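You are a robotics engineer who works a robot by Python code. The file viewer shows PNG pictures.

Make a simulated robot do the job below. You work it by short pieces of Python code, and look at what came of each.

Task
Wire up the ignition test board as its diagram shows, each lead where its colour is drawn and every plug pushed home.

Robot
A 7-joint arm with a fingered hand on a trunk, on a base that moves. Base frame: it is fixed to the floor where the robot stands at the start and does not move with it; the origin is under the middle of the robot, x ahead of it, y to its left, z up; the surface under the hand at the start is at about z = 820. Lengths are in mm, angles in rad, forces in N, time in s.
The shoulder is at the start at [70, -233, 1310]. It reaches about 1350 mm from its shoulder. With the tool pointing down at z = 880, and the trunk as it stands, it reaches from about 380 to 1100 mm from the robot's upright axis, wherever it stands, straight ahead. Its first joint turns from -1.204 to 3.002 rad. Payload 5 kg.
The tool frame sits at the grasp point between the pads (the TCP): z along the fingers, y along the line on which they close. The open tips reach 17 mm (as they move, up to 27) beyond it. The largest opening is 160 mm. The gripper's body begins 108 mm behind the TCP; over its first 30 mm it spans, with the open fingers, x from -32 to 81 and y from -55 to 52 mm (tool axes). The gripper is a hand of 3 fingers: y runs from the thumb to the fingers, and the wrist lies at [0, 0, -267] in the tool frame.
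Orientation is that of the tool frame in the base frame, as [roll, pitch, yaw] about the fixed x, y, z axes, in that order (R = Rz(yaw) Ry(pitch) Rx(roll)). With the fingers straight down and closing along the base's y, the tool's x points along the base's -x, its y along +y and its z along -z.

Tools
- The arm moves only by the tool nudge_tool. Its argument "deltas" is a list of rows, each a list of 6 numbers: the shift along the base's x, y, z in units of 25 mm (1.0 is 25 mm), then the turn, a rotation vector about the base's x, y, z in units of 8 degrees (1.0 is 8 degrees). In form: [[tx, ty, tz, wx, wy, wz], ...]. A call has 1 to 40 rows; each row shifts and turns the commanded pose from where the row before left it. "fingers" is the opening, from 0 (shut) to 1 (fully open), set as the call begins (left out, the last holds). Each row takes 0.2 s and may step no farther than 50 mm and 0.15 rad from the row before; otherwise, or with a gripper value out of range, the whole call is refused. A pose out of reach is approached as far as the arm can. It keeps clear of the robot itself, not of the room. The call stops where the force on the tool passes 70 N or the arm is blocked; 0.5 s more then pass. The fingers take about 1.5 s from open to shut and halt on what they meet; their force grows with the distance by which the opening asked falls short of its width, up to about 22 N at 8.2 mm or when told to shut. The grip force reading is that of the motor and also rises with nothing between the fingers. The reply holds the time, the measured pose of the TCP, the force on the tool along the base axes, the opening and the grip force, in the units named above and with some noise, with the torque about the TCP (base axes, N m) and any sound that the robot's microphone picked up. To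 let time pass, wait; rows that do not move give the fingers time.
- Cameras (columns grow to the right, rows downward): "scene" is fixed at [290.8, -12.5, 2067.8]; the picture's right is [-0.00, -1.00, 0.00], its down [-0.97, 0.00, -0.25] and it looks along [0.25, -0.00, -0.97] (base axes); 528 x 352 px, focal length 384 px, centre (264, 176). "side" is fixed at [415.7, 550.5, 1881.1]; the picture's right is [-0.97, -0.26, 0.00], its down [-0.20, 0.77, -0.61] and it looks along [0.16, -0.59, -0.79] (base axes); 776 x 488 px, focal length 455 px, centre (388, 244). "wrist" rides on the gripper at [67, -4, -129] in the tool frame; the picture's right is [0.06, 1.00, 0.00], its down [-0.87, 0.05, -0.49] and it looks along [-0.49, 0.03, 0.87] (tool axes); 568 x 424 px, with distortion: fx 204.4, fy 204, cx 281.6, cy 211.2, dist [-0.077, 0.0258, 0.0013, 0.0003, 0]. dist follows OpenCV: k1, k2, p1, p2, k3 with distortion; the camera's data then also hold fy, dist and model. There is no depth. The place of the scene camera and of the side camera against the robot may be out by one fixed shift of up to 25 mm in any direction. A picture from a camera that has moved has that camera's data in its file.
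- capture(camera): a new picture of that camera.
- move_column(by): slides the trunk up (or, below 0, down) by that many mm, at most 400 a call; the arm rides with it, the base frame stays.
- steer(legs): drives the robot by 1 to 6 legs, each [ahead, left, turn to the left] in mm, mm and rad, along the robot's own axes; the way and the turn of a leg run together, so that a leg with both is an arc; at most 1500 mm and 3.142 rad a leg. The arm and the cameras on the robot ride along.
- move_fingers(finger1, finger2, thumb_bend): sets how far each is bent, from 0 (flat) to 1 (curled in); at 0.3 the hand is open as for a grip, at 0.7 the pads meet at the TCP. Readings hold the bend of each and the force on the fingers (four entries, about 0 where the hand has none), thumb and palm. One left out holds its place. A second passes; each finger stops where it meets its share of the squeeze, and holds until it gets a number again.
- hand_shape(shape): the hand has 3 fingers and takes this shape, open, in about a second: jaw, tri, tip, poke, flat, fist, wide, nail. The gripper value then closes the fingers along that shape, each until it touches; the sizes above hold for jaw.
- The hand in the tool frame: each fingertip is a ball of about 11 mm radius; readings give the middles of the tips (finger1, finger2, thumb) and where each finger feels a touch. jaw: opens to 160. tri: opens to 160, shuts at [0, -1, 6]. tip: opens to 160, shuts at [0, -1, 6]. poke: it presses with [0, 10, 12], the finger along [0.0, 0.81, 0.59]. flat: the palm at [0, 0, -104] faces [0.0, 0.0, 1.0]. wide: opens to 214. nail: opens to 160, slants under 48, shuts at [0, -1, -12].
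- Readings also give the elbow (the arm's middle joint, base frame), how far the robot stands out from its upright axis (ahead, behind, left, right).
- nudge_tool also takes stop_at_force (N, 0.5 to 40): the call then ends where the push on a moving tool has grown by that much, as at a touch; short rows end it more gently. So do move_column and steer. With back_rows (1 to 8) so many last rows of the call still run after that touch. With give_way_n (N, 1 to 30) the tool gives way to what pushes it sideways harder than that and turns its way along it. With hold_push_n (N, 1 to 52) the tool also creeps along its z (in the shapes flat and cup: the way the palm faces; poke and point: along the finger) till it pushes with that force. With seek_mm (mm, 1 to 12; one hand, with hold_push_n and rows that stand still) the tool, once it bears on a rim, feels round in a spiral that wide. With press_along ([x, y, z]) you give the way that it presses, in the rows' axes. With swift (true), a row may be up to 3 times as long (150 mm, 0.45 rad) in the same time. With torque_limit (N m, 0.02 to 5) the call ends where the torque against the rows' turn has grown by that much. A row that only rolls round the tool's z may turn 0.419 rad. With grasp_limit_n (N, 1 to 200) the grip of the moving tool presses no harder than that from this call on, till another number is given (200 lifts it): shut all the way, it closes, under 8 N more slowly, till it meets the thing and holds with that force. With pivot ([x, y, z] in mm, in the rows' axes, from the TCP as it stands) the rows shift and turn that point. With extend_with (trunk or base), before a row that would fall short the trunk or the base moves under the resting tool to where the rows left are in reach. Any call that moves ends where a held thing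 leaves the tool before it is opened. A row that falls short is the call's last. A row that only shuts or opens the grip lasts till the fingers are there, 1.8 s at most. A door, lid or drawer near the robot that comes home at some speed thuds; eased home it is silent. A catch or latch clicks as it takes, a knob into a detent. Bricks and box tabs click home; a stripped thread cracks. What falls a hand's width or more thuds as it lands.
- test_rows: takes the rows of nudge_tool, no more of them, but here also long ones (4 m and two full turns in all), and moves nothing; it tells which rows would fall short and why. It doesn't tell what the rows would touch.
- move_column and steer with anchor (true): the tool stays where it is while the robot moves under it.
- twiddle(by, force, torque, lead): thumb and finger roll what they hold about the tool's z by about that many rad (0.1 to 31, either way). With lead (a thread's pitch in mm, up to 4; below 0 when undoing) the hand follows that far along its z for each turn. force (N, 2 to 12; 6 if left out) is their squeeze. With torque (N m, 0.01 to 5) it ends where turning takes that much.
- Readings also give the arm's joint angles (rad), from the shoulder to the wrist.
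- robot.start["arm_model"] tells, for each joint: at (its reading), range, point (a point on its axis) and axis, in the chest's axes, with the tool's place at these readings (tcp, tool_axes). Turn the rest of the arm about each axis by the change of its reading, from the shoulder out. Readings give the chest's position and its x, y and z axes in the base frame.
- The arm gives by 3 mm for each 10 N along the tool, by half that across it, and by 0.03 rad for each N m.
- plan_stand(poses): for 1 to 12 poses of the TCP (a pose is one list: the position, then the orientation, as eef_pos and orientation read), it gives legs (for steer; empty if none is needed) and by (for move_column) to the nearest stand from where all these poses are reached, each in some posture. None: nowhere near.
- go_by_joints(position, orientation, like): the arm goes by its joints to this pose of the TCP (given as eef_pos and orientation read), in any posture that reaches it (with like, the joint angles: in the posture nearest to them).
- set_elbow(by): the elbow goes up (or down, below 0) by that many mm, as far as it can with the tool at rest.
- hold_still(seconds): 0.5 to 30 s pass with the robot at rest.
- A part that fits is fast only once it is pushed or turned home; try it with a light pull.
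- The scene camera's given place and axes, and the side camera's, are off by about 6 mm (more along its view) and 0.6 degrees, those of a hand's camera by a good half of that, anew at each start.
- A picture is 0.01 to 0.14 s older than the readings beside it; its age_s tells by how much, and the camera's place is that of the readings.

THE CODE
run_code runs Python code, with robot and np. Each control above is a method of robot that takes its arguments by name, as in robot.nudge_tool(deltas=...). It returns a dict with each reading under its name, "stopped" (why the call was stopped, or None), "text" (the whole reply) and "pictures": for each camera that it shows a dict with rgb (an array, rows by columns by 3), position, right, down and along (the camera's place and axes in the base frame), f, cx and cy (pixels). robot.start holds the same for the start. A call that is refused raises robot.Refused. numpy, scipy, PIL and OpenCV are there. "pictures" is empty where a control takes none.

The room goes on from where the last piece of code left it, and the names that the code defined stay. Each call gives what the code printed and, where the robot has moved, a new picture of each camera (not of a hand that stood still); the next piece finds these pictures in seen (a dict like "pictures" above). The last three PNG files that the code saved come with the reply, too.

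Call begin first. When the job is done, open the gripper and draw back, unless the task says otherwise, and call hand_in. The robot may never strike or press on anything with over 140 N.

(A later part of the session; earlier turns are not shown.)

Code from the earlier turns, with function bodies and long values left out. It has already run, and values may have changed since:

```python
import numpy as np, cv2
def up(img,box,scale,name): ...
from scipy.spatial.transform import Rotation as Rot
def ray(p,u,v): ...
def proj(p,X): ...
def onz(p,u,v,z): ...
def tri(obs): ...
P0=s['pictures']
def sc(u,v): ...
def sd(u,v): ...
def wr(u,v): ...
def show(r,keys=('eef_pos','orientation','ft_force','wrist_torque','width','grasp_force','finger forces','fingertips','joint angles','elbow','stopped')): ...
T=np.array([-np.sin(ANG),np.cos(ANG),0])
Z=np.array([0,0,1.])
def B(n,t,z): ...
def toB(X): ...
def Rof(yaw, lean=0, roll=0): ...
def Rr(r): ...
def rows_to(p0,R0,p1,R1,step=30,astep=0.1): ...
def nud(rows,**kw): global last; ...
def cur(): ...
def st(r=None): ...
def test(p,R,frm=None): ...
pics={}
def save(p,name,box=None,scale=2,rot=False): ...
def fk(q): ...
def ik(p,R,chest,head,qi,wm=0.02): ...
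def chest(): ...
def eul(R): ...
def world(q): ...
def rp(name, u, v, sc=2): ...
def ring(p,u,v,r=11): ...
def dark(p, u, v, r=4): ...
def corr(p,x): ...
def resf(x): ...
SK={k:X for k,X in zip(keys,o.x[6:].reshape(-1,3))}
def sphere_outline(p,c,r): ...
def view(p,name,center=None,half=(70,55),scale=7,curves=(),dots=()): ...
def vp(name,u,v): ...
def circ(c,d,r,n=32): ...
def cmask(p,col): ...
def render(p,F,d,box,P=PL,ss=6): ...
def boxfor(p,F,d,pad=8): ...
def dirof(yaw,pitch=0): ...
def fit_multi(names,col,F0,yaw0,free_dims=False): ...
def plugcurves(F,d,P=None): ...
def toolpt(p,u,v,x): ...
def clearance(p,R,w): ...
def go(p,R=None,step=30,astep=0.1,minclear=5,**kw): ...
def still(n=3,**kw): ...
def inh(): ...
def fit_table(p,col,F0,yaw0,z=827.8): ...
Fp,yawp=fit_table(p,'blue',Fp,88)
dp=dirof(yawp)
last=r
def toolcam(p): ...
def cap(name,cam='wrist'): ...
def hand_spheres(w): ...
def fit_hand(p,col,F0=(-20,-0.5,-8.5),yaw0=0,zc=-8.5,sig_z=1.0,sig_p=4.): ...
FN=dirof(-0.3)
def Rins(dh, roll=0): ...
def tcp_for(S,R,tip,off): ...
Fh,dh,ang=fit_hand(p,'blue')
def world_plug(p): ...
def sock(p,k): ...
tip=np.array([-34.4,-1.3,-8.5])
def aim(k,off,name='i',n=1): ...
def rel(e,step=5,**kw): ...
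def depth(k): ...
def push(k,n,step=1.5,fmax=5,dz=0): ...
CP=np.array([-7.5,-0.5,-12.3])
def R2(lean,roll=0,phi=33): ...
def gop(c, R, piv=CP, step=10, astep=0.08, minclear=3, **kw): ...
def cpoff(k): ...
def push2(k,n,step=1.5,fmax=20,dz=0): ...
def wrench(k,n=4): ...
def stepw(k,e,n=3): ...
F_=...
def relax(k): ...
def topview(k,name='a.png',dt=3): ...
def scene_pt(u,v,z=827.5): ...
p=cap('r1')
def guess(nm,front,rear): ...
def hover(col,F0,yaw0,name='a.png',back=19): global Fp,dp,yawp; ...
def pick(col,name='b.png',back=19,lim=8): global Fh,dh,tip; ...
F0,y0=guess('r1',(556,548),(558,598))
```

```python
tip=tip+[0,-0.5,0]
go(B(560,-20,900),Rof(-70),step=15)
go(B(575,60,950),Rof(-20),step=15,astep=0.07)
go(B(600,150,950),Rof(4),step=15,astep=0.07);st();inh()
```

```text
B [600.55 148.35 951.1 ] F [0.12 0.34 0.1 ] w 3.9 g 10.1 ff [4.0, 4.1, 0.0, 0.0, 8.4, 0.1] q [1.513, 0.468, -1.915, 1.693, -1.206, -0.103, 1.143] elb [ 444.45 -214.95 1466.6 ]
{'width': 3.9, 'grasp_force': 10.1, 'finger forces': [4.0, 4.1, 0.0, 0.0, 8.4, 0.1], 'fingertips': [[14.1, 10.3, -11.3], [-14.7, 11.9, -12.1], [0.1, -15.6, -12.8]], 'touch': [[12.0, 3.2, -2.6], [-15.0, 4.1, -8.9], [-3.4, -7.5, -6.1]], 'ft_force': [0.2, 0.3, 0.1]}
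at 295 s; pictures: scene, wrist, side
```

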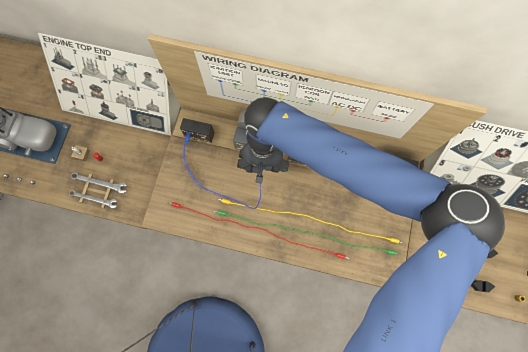

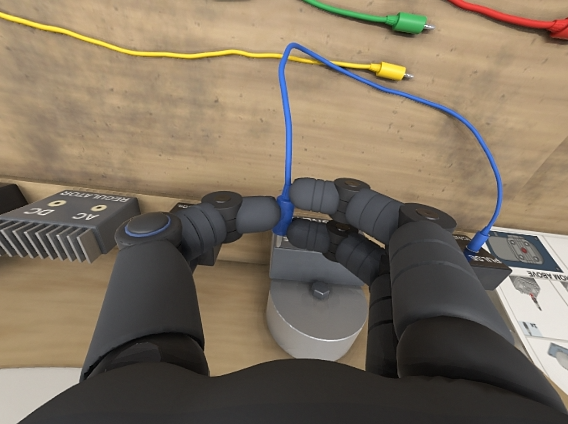

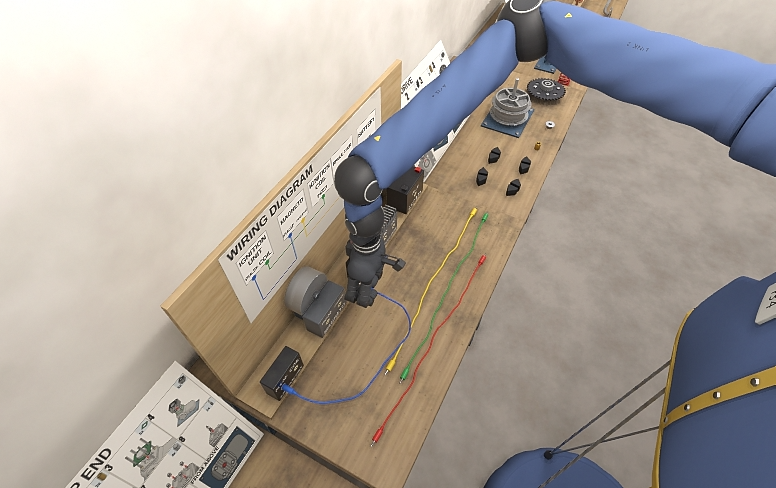

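```python
go(B(610,230,900),Rof(4),step=15);go(B(612,235,866),Rof(4),step=10);still(3);st();inh()
p=cap('m1');Fh,dh,ang=fit_hand(p,'blue',F0=(-18.4,-2,-8.4),yaw0=-4,zc=-6,sig_z=3,sig_p=15.);print(Fh,ang,'tip',Fh+14*dh)
view(toolcam(p),'a.png',center=(288,220),half=(45,38),scale=11,curves=plugcurves(Fh,dh))
view(toolcam(p),'b.png',center=(288,220),half=(45,38),scale=11)
view(toolcam(pics['h2']),'c.png',center=(288,220),half=(45,38),scale=11)
```

```text
B [613.34 237.32 865.4 ] F [ 0.1  -0.39 -0.31] w 3.9 g 10.2 ff [3.9, 4.2, 0.0, 0.0, 8.5, 0.0] q [1.403, 0.295, -1.93, 1.499, -1.148, -0.14, 1.133] elb [ 460.97 -123.54 1407.9 ]
{'width': 3.9, 'grasp_force': 10.2, 'finger forces': [3.9, 4.2, 0.0, 0.0, 8.5, 0.0], 'fingertips': [[14.1, 10.3, -11.3], [-14.7, 11.9, -12.1], [0.1, -15.6, -12.8]], 'touch': [[11.9, 3.4, -2.2], [-14.4, 3.9, -8.3], [-3.0, -7.8, -5.9]], 'ft_force': [-0.9, 0.6, -0.8]}
[-21.05  -1.3   -2.62] (np.float64(-2.1), np.float64(-3.7)) tip [-35.01  -1.8   -1.72]
at 301 s; pictures: scene, wrist, side, a.png, b.png, c.png
```

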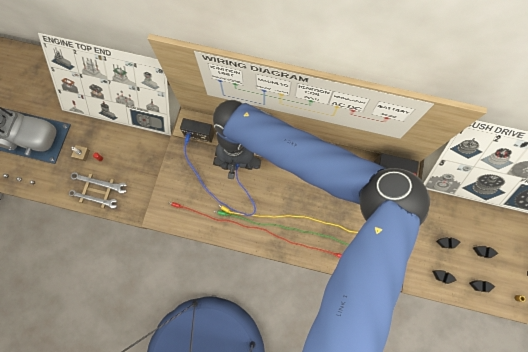

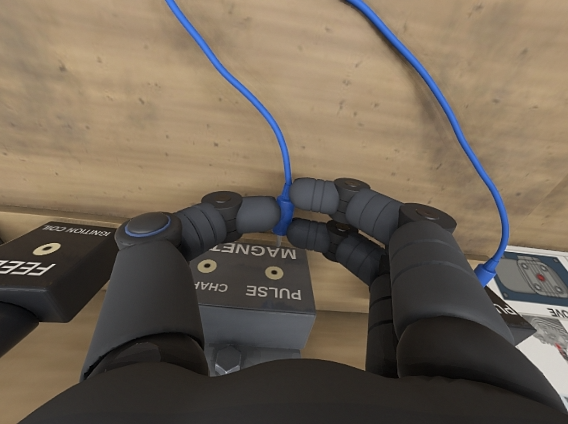

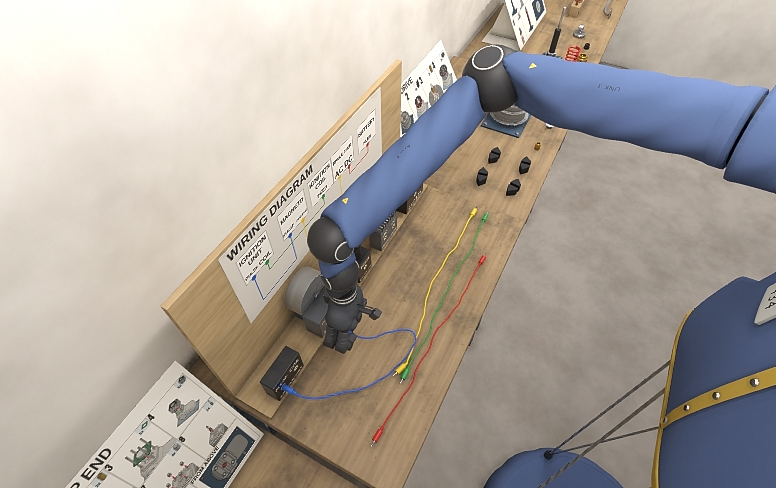

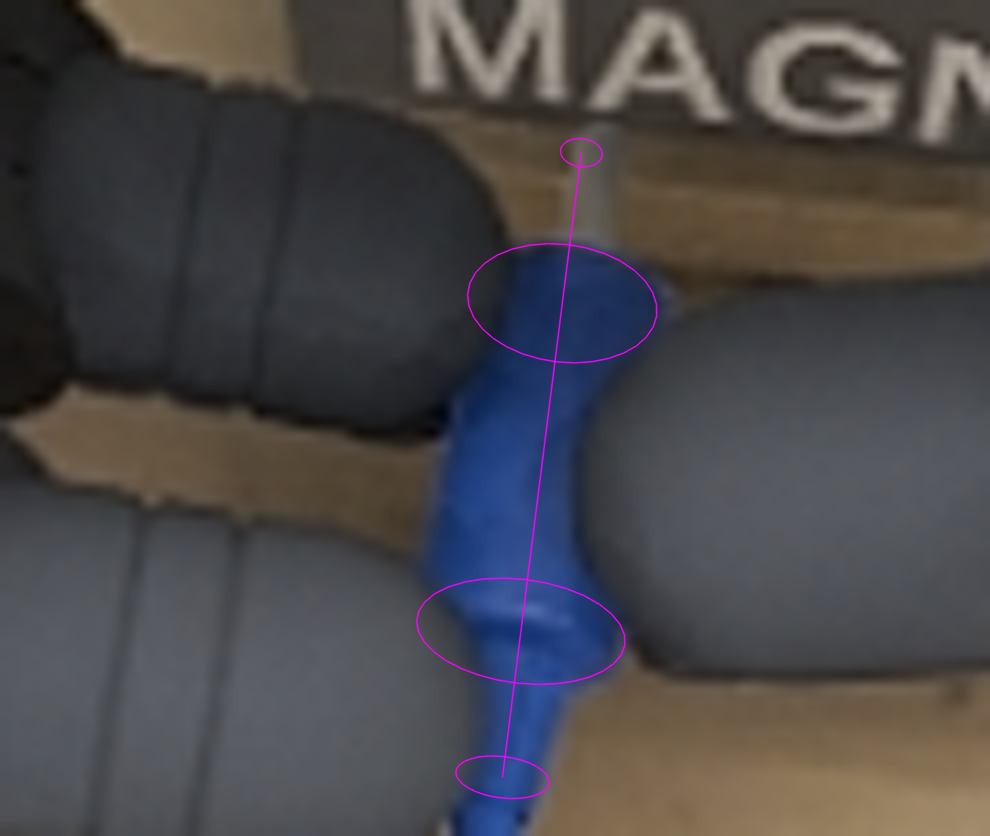

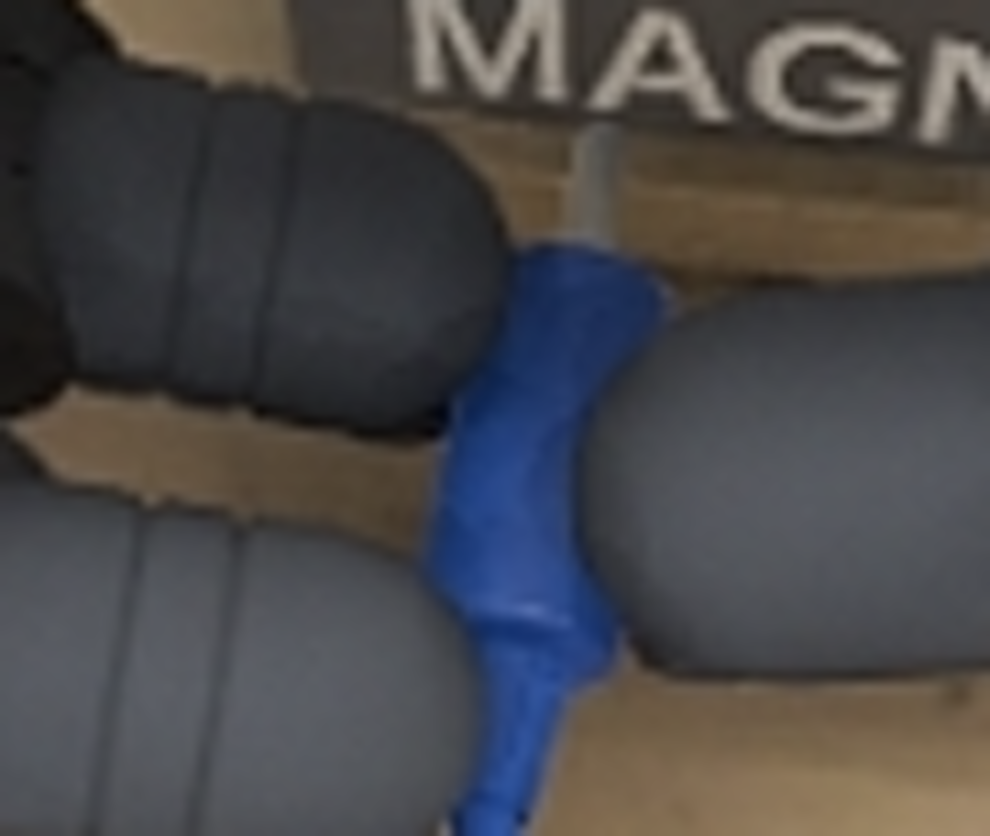

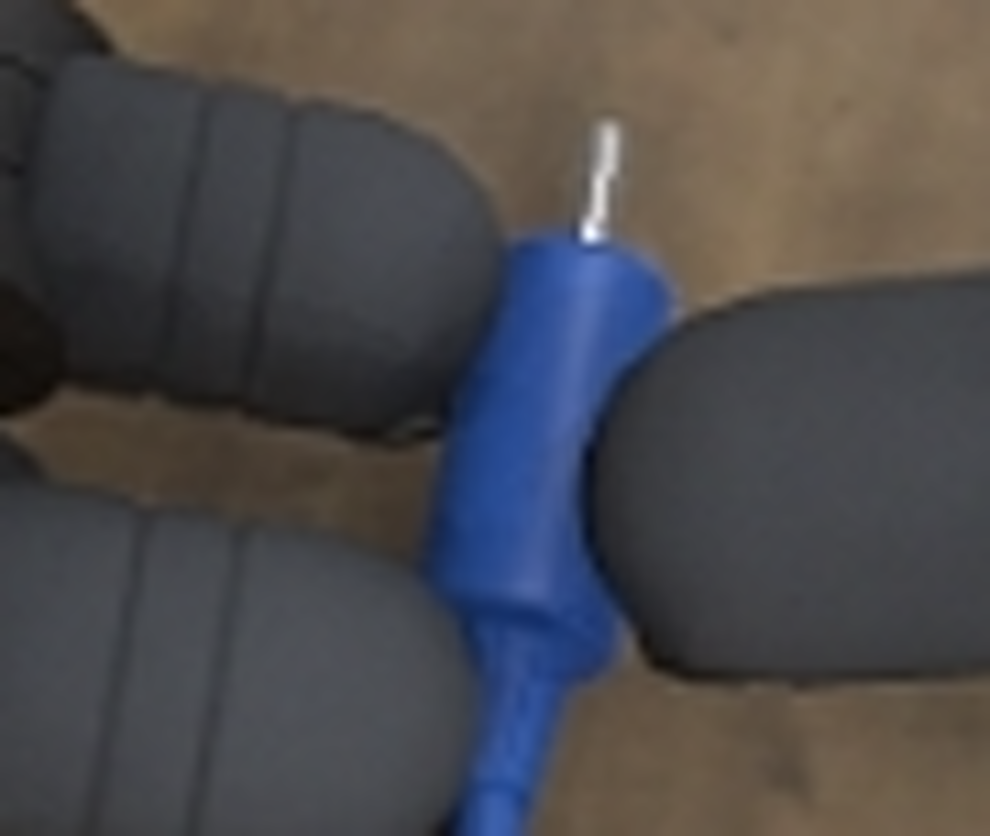

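```python
def ddh(yaw,pit):
    a,e=np.radians([yaw,pit]);return np.array([-np.cos(a)*np.cos(e),np.sin(a)*np.cos(e),-np.sin(e)])
def Rins(dh,roll=0):
    R=Rof(-0.3,0,roll);v=R@dh;ax=np.cross(v,FN);return Rot.from_rotvec(ax/np.linalg.norm(ax)*np.arcsin(np.linalg.norm(ax))).as_matrix()@R
def approach(k,roll=0,name='a.png'):
    R=Rins(dh,roll)
    gop(SK[k]-18*FN,R,piv=tip,stop_at_force=4);still(2)
    p,S,e=aim(k,4);rel(e);still(2)
    p,S,e=aim(k,4);st()
    view(p,name,center=(288,235),half=(45,35),scale=11,curves=[circ(S,FN,7.4),np.array([S,S-40*FN])],dots=[S,p['tcp']+p['R']@tip])
    return e
dh=ddh(-3.8,3.5);tip=np.array([-32.3,-3.0,-7.9])
e=approach('MPULSE')
```

```text
sock [675.75 235.06 871.72] 7.59 47 move [15.68  0.84 -0.68]
sock [675.74 234.66 871.04] 7.61 45 move [ 0.98  1.97 -0.14]
B [638.6  234.62 865.2 ] F [ 0.05  0.02 -0.23] w 3.9 g 9.4 ff [3.8, 4.4, 0.1, 0.0, 8.6, 0.1] q [1.401, 0.257, -1.934, 1.37, -1.169, -0.031, 1.054] elb [ 466.54 -101.18 1409.3 ]
at 304 s; pictures: scene, wrist, side, a.png
```

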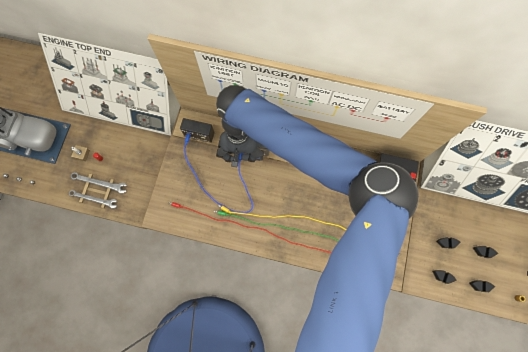

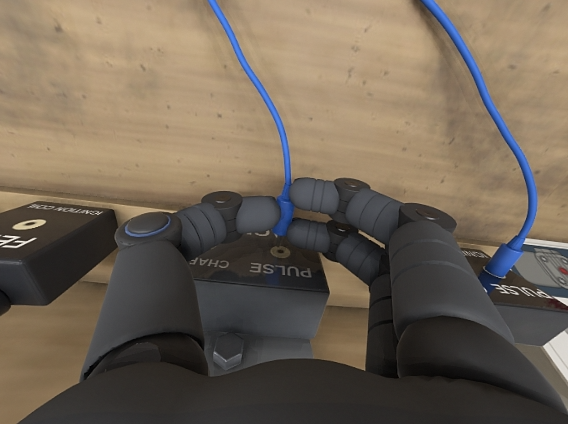

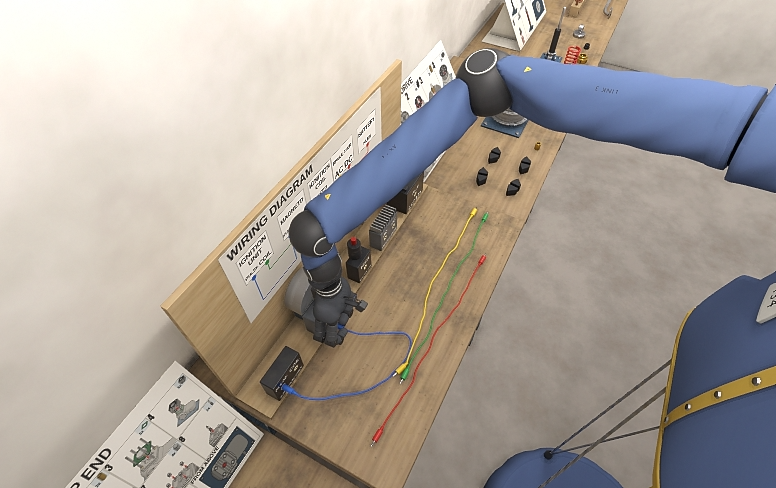

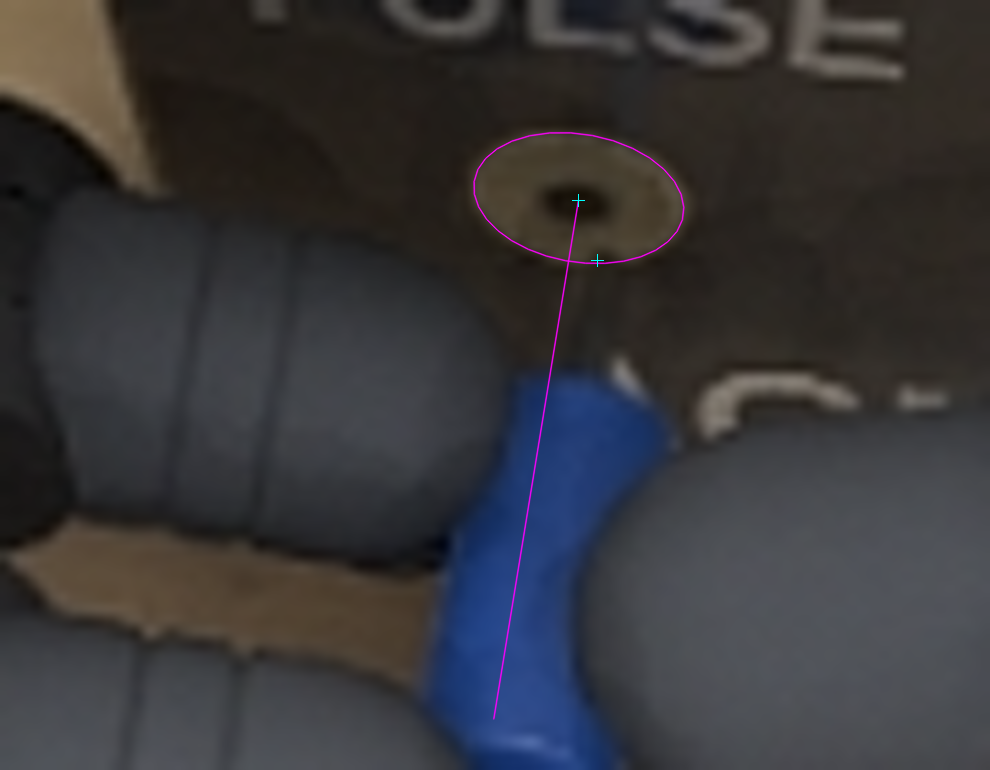

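```python
def align(k,e,off=3):
    for i in range(5):
        rel(e*[1,1,1]);still(2);p,S,e=aim(k,off)
        if np.hypot(*toB(e)[1:])<0.55:break
    return e
def stage1(k,dmax=8.0,fmax=6.5):
    F_=np.zeros(3)
    for i in range(14):
        corr_=np.clip(0.25*F_[1],-.5,.5)*T+np.clip(0.25*F_[2],-.5,.5)*Z
        nud([list(map(float,np.r_[(1.2*FN+corr_)/25,0,0,0]))]+[[0]*6]*2)
        F_,M_=wrench(k,1);print('depth %.1f'%depth(k),'F',F_,'M',M_.round(),last['touch'])
        if F_[0]<-fmax or depth(k)>dmax:break
e=align('MPULSE',e)
stage1('MPULSE')
p=cap('m2');view(p,'a.png',center=(288,235),half=(45,35),scale=11,dots=[SK['MPULSE']])
```

```text
sock [675.75 236.06 869.92] 7.74 42 move [ 1.26 -0.02 -0.54]
depth -2.2 F [ 0.23 -0.12 -0.13] M [-13.   1.  -6.] [[11.5, 3.5, -3.3], [-15.1, 4.1, -9.1], [-3.3, -6.9, -5.7]]
depth 0.0 F [ 0.02  0.18 -0.02] M [ 11.   2. -17.] [[12.4, 3.4, -3.0], [-15.3, 3.1, -8.4], [-3.0, -6.7, -6.3]]
depth 0.7 F [-0.39  0.13  0.35] M [-13.  -9.   6.] [[11.8, 2.8, -3.1], [-15.3, 3.7, -8.6], [-3.0, -6.4, -5.5]]
depth 1.5 F [-1.   -0.14  0.86] M [-8. -8. -2.] [[13.5, 2.6, -3.1], [-15.5, 2.8, -9.1], [-3.1, -6.7, -6.7]]
depth 2.7 F [-2.28 -0.28  0.39] M [ 6. -4. 12.] [[12.9, 3.4, -2.6], [-15.0, 3.4, -7.9], [-3.9, -7.1, -6.3]]
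depth 4.1 F [-4.52 -1.18  1.01] M [-52.  44.  19.] [[13.7, 3.2, -2.7], [-14.7, 2.6, -9.1], [-3.3, -6.7, -5.5]]
depth 5.1 F [-3.68 -0.43 -0.02] M [-29.   4. -30.] [[11.3, 2.9, -2.6], [-15.3, 3.6, -8.5], [-2.5, -7.5, -6.0]]
depth 7.1 F [-2.65 -0.05  0.85] M [-4. 17. 37.] [[12.0, 3.7, -2.9], [-15.1, 4.3, -8.6], [-2.8, -7.8, -6.7]]
depth 8.0 F [-4.35  0.61  0.54] M [-25. -49.  28.] [[11.5, 3.2, -3.5], [-16.4, 3.8, -8.8], [-1.9, -7.6, -5.3]]
at 316 s; pictures: scene, wrist, side, a.png
```

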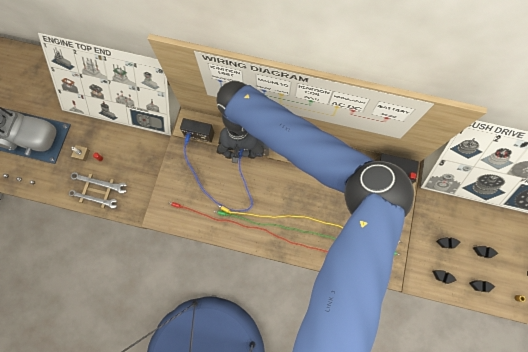

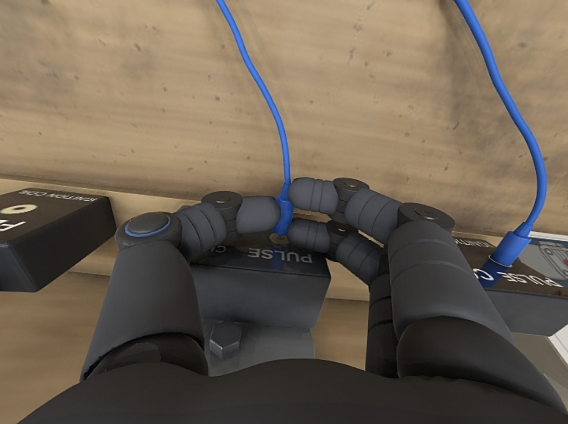

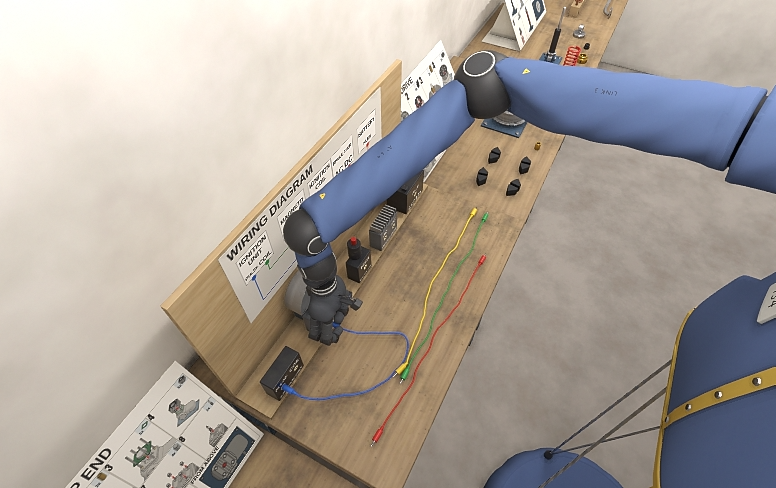

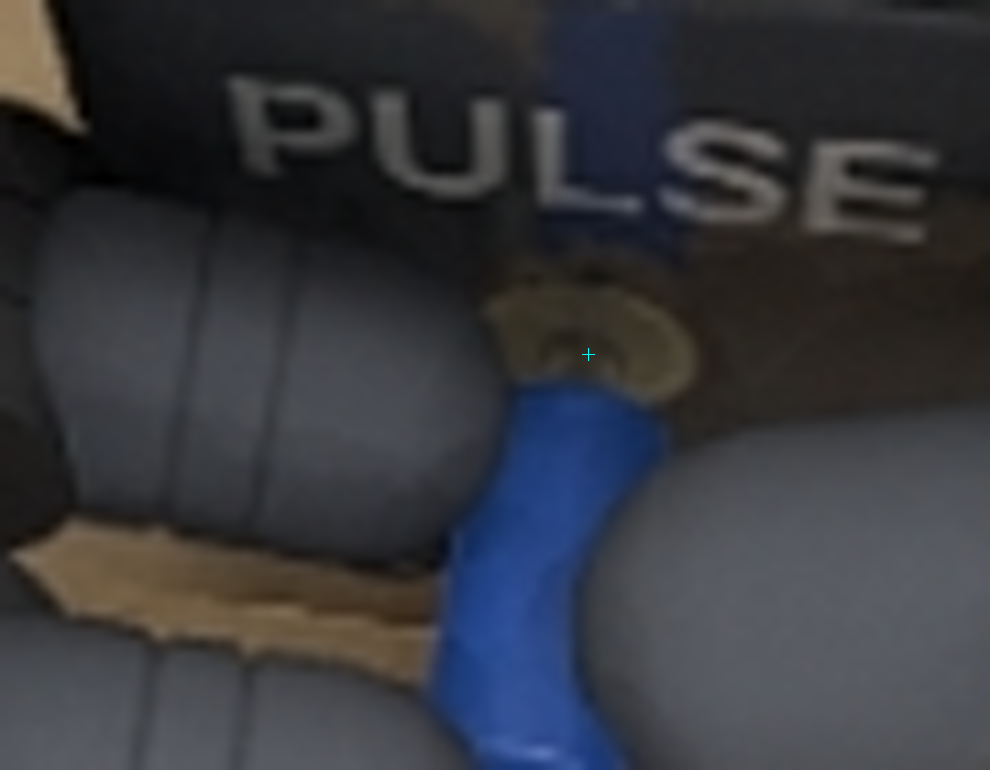

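```python
def regrip(k,roll=0,name='a.png',off=29,lean=45,op=0.16):
    S=SK[k]
    F_,M_=wrench(k,1);rel(max(F_[0]*0.25,-1.5)*FN)
    still(6,fingers=op+0.02);st()
    p=cap('rg0')
    rel(-16*FN,step=8)
    Rp=R2(lean,roll,phi=30)
    gop(S-45*FN,Rp,stop_at_force=4,fingers=op)
    if last['stopped']: raise RuntimeError('touch')
    gop(S-off*FN,Rp,minclear=-3,stop_at_force=3);still(2)
    if last['stopped']: raise RuntimeError('touch')
    p=cap('rg1');S2,rr,nn=sock(p,k);c=p['tcp']+p['R']@CP;print('sock',toB(S2-S),rr,nn,'cp',toB(c-S));st()
    view(p,name,center=(288,215),half=(70,55),scale=7,curves=plugcurves(S-6*FN,FN),dots=[c])
    return S-off*FN-c
e=regrip('MPULSE');print(toB(e))
```

```text
B [650.13 236.3  865.5 ] F [-0.18  0.13 -0.02] w 27.4 g 0.0 ff [0.0, 0.0, 0.0, 0.0, 0.0, 0.0] q [1.401, 0.243, -1.93, 1.333, -1.173, -0.017, 1.033] elb [ 466.72  -94.76 1409.1 ]
sock [0.01 1.87 0.22] 7.7 26 cp [-28.15   1.48   0.87]
B [651.04 233.43 859.  ] F [-0.13  0.02  0.07] w 26.7 g 0.0 ff [0.0, 0.0, 0.0, 0.1, 0.1, 0.0] q [1.395, 0.298, -2.199, 1.751, -0.693, -1.049, 0.735] elb [ 458.83 -129.93 1391.9 ]
[-0.85 -1.33 -0.87]
at 325 s; pictures: scene, wrist, side, a.png
```

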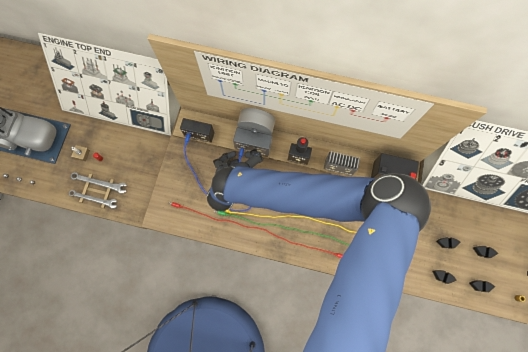

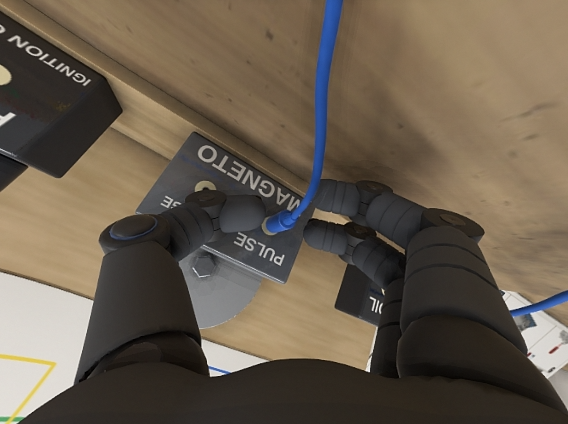

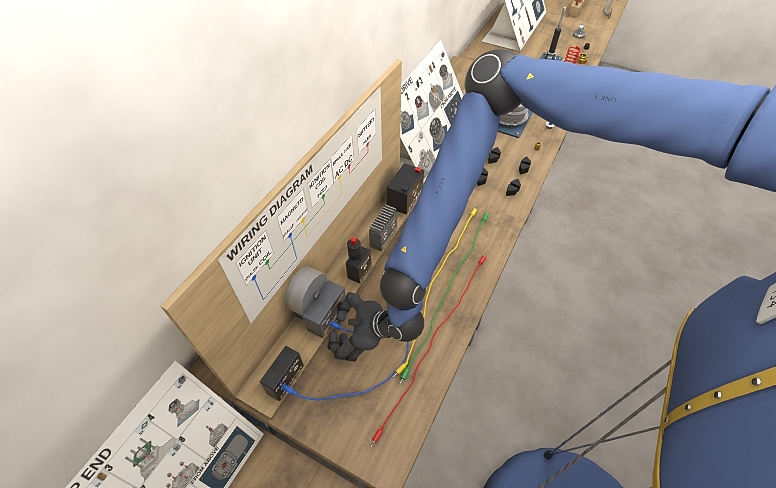

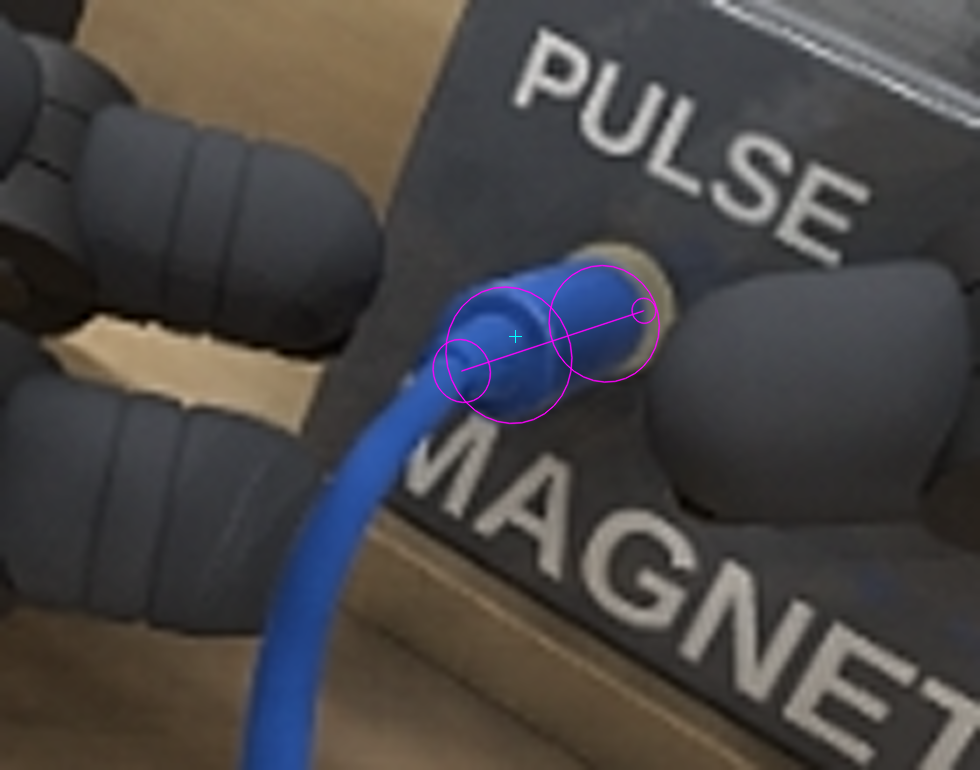

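```python
def stage2(k,fstop=17,nmax=20):
    still(6,fingers=0,grasp_limit_n=16);inh()
    F_,M_=stepw(k,[0,0,0],n=2)
    for i in range(2):
        if np.hypot(F_[1],F_[2])>0.8: F_,M_=stepw(k,0.25*(F_[1]*T+F_[2]*Z),n=2)
    c0=cpoff(k)[0]
    for i in range(nmax):
        F_,M_=stepw(k,1.2*FN+0.25*(F_[1]*T+F_[2]*Z),n=2)
        if F_[0]<-fstop:break
    print('travel',cpoff(k)[0]-c0)
rel(-0.5*T-0.6*Z)
stage2('MPULSE')
p=cap('k3');S=SK['MPULSE'];view(p,'a.png',center=(288,215),half=(70,55),scale=7,curves=plugcurves(S,FN),dots=[p['tcp']+p['R']@CP])
```

```text
{'width': 0.0, 'grasp_force': 15.9, 'finger forces': [0.0, 12.4, 0.0, 0.1, 11.8, 0.0], 'fingertips': [[14.9, 2.6, -14.5], [-15.3, 12.1, -11.4], [0.3, -12.5, -12.8]], 'touch': [None, [-11.2, 5.6, -10.9], [-3.9, -5.5, -12.4]], 'ft_force': [1.0, -0.4, 0.8]}
cp [-27.73  -0.48  -1.12] F [1.24 1.1  0.48] M [12.  5.  9.] ff [0.1, 13.2] 12.5 []
cp [-27.73  -0.48  -1.12] F [1.2  1.18 0.57] M [-2. 25. 12.] ff [0.0, 13.0] 12.4 []
cp [-28.11   1.05  -1.21] F [ 1.27 -1.31  1.48] M [ 9. 62. 60.] ff [0.0, 12.6] 14.1 []
cp [-27.78   0.95  -0.82] F [-2.39 -0.68  0.4 ] M [ 0. 22. 48.] ff [0.1, 13.2] 14.3 []
cp [-27.26   0.84  -0.42] F [-4.48 -1.27  0.47] M [-40.  13.  84.] ff [0.0, 13.3] 15.6 []
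cp [-27.04   0.38  -0.12] F [-5.41  0.42  0.05] M [-41.  12.  43.] ff [0.0, 14.5] 16.0 []
cp [-26.66   0.45  -0.51] F [-7.97  0.1   0.51] M [29. 29. 60.] ff [0.0, 14.8] 16.3 []
cp [-24.15   0.36  -0.71] F [-10.48  -0.47  -0.18] M [-9. 31. 81.] ff [0.0, 15.1] 17.8 []
cp [-24.67  -0.58  -0.72] F [-11.72   0.2    0.74] M [-13.  27.  50.] ff [0.0, 16.3] 18.0 []
cp [-24.54  -0.35  -0.83] F [-12.68  -1.46   1.38] M [ -6.  71. 101.] ff [0.0, 15.9] 19.0 []
cp [-23.4    0.18  -0.23] F [-13.95  -0.47   0.24] M [ -8.  53. 113.] ff [0.0, 16.5] 19.9 []
cp [-21.2    0.07  -0.42] F [-13.49  -0.85  -0.02] M [ 8. 43. 70.] ff [0.0, 15.9] 19.2 []
cp [-19.53  -0.88  -0.71] F [-10.49  -0.36   1.5 ] M [-1. 52. 64.] ff [0.1, 16.1] 17.9 []
cp [-19.43  -0.86  -0.51] F [-12.19  -1.3    0.21] M [ 2. 25. 90.] ff [0.0, 15.9] 19.2 []
cp [-19.05  -1.18  -0.41] F [-14.82  -0.32  -0.14] M [-15.  36.  91.] ff [0.1, 16.5] 19.4 []
cp [-19.03  -1.28  -0.41] F [-15.23  -0.    -0.12] M [ 2. 35. 51.] ff [0.0, 16.9] 19.4 []
cp [-19.42  -1.79  -0.31] F [-17.68  -0.7   -0.24] M [ 2. 26. 75.] ff [0.0, 17.2] 20.6 []
travel 8.687372963237564
at 357 s; pictures: scene, wrist, side, a.png
```

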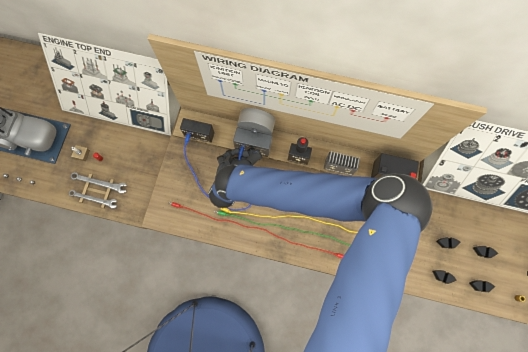

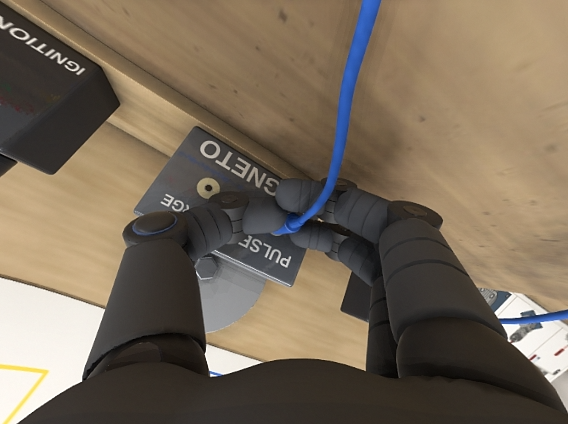

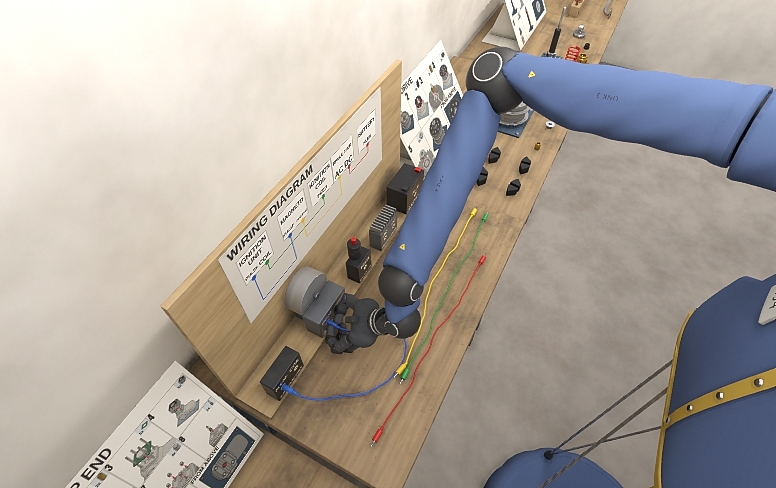

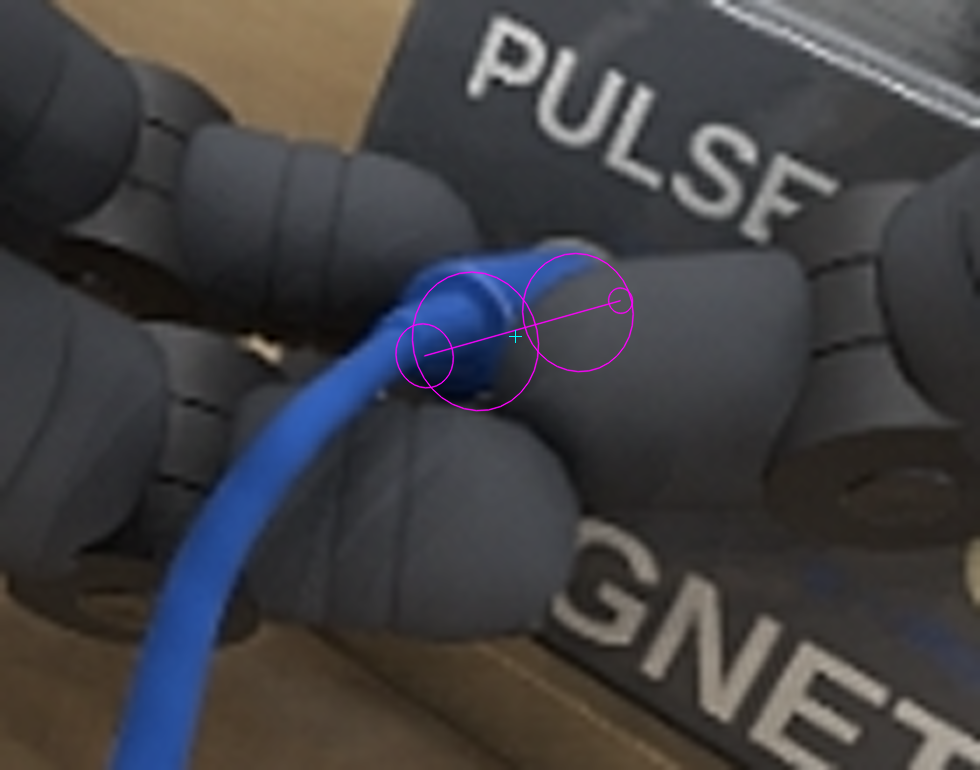

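```python
def release(k,op=0.14,wide=0.28):
    relax(k)
    still(6,fingers=op);st()
    rel(-16*FN,step=6,stop_at_force=4);still(3,fingers=wide);rel(B(-5,3,55),step=12,stop_at_force=4);st()
release('MPULSE')
topview('MPULSE')
```

```text
cp [-19.92  -1.8   -0.01] F [-11.22  -0.51  -0.54] M [-27.  22.  94.] ff [0.0, 16.3] 18.8 []
cp [-20.26  -0.97   0.98] F [-0.93  0.59  1.06] M [ 17.  16. -16.] ff [0.0, 15.0] 14.8 []
B [659.44 230.64 857.8 ] F [-0.43  0.21  0.36] w 22.2 g 0.0 ff [0.0, 0.1, 0.1, 0.0, 1.2, 0.0] q [1.398, 0.304, -2.203, 1.74, -0.665, -1.038, 0.707] elb [ 456.54 -134.5  1395.9 ]
B [639.39 233.06 914.3 ] F [ 0.2   0.46 -0.3 ] w 46.9 g 0.2 ff [0.1, 0.0, 0.0, 0.1, 0.1, 0.0] q [1.412, 0.346, -2.087, 1.85, -0.885, -1.073, 0.822] elb [ 453.55 -153.04 1403.7 ]
B [594.94 238.08 895.5 ] F [-0.02  0.06  0.29] w 46.9 g 0.2 ff [0.0, 0.1, 0.0, 0.0, 0.0, 0.0] q [1.593, 0.211, -2.225, 1.588, -0.92, 0.012, -1.688] elb [ 480.11  -81.72 1516.2 ]
at 378 s; pictures: scene, wrist, side, a.png
```

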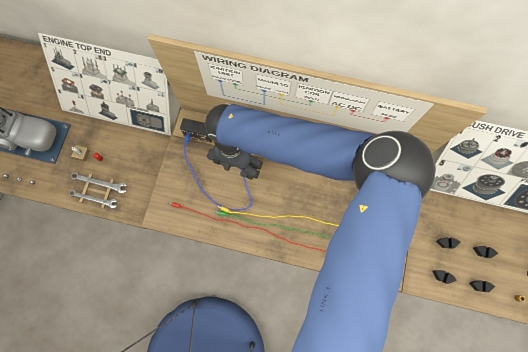

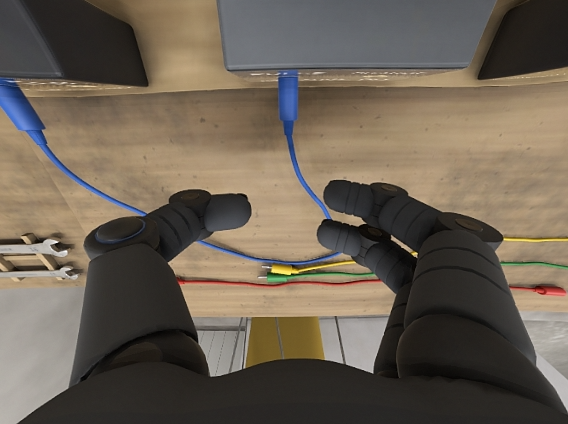

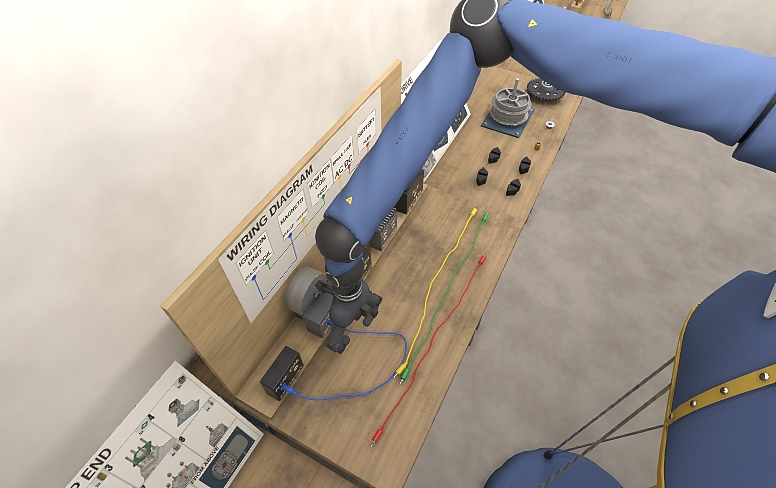

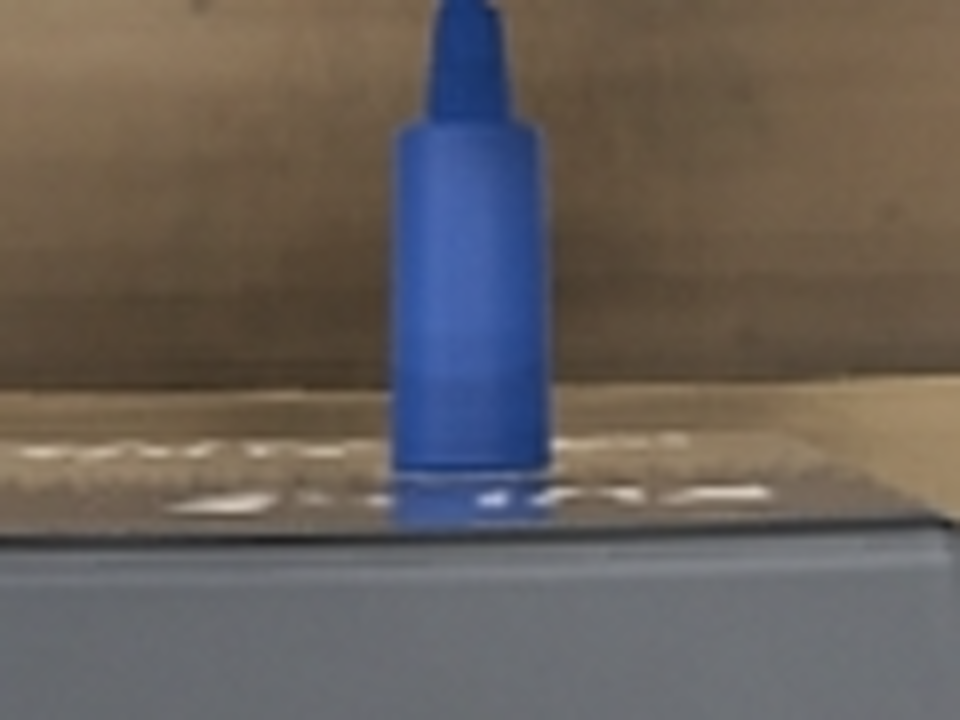

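```python
go(B(560,238,980),Rof(175,0));go(B(500,220,960),Rof(90,0),fingers=0.16);still(3)
p=cap('y0');save(p,'b.png',rot=True)
go(B(500,0,980),Rof(0,0));go(B(497,-300,950),Rof(-90,0));st()
last=robot.hand_shape(shape='jaw')
still(8,fingers=0.16)
go(B(497,-310,900),Rof(-90,0));still();st()
p=cap('y1');save(p,'a.png',rot=True)
```

```text
B [ 497.99 -300.71  949.2 ] F [ 0.43 -0.92  0.1 ] w 25.5 g 0.1 ff [0.0, 0.0, 0.1, 0.0, 0.0, 0.0] q [1.389, 1.189, -1.798, 1.77, -1.204, -0.152, 2.126] elb [ 159.36 -497.92 1475.8 ]
B [ 496.31 -309.46  899.5 ] F [ 0.04 -0.2  -0.01] w 26.5 g 0.1 ff [0.1, 0.1, 0.0, 0.0, 0.1, 0.0] q [1.323, 1.182, -1.801, 1.719, -1.124, -0.161, 2.077] elb [ 158.28 -499.83 1452.8 ]
at 398 s; pictures: scene, wrist, side, b.png, a.png
```

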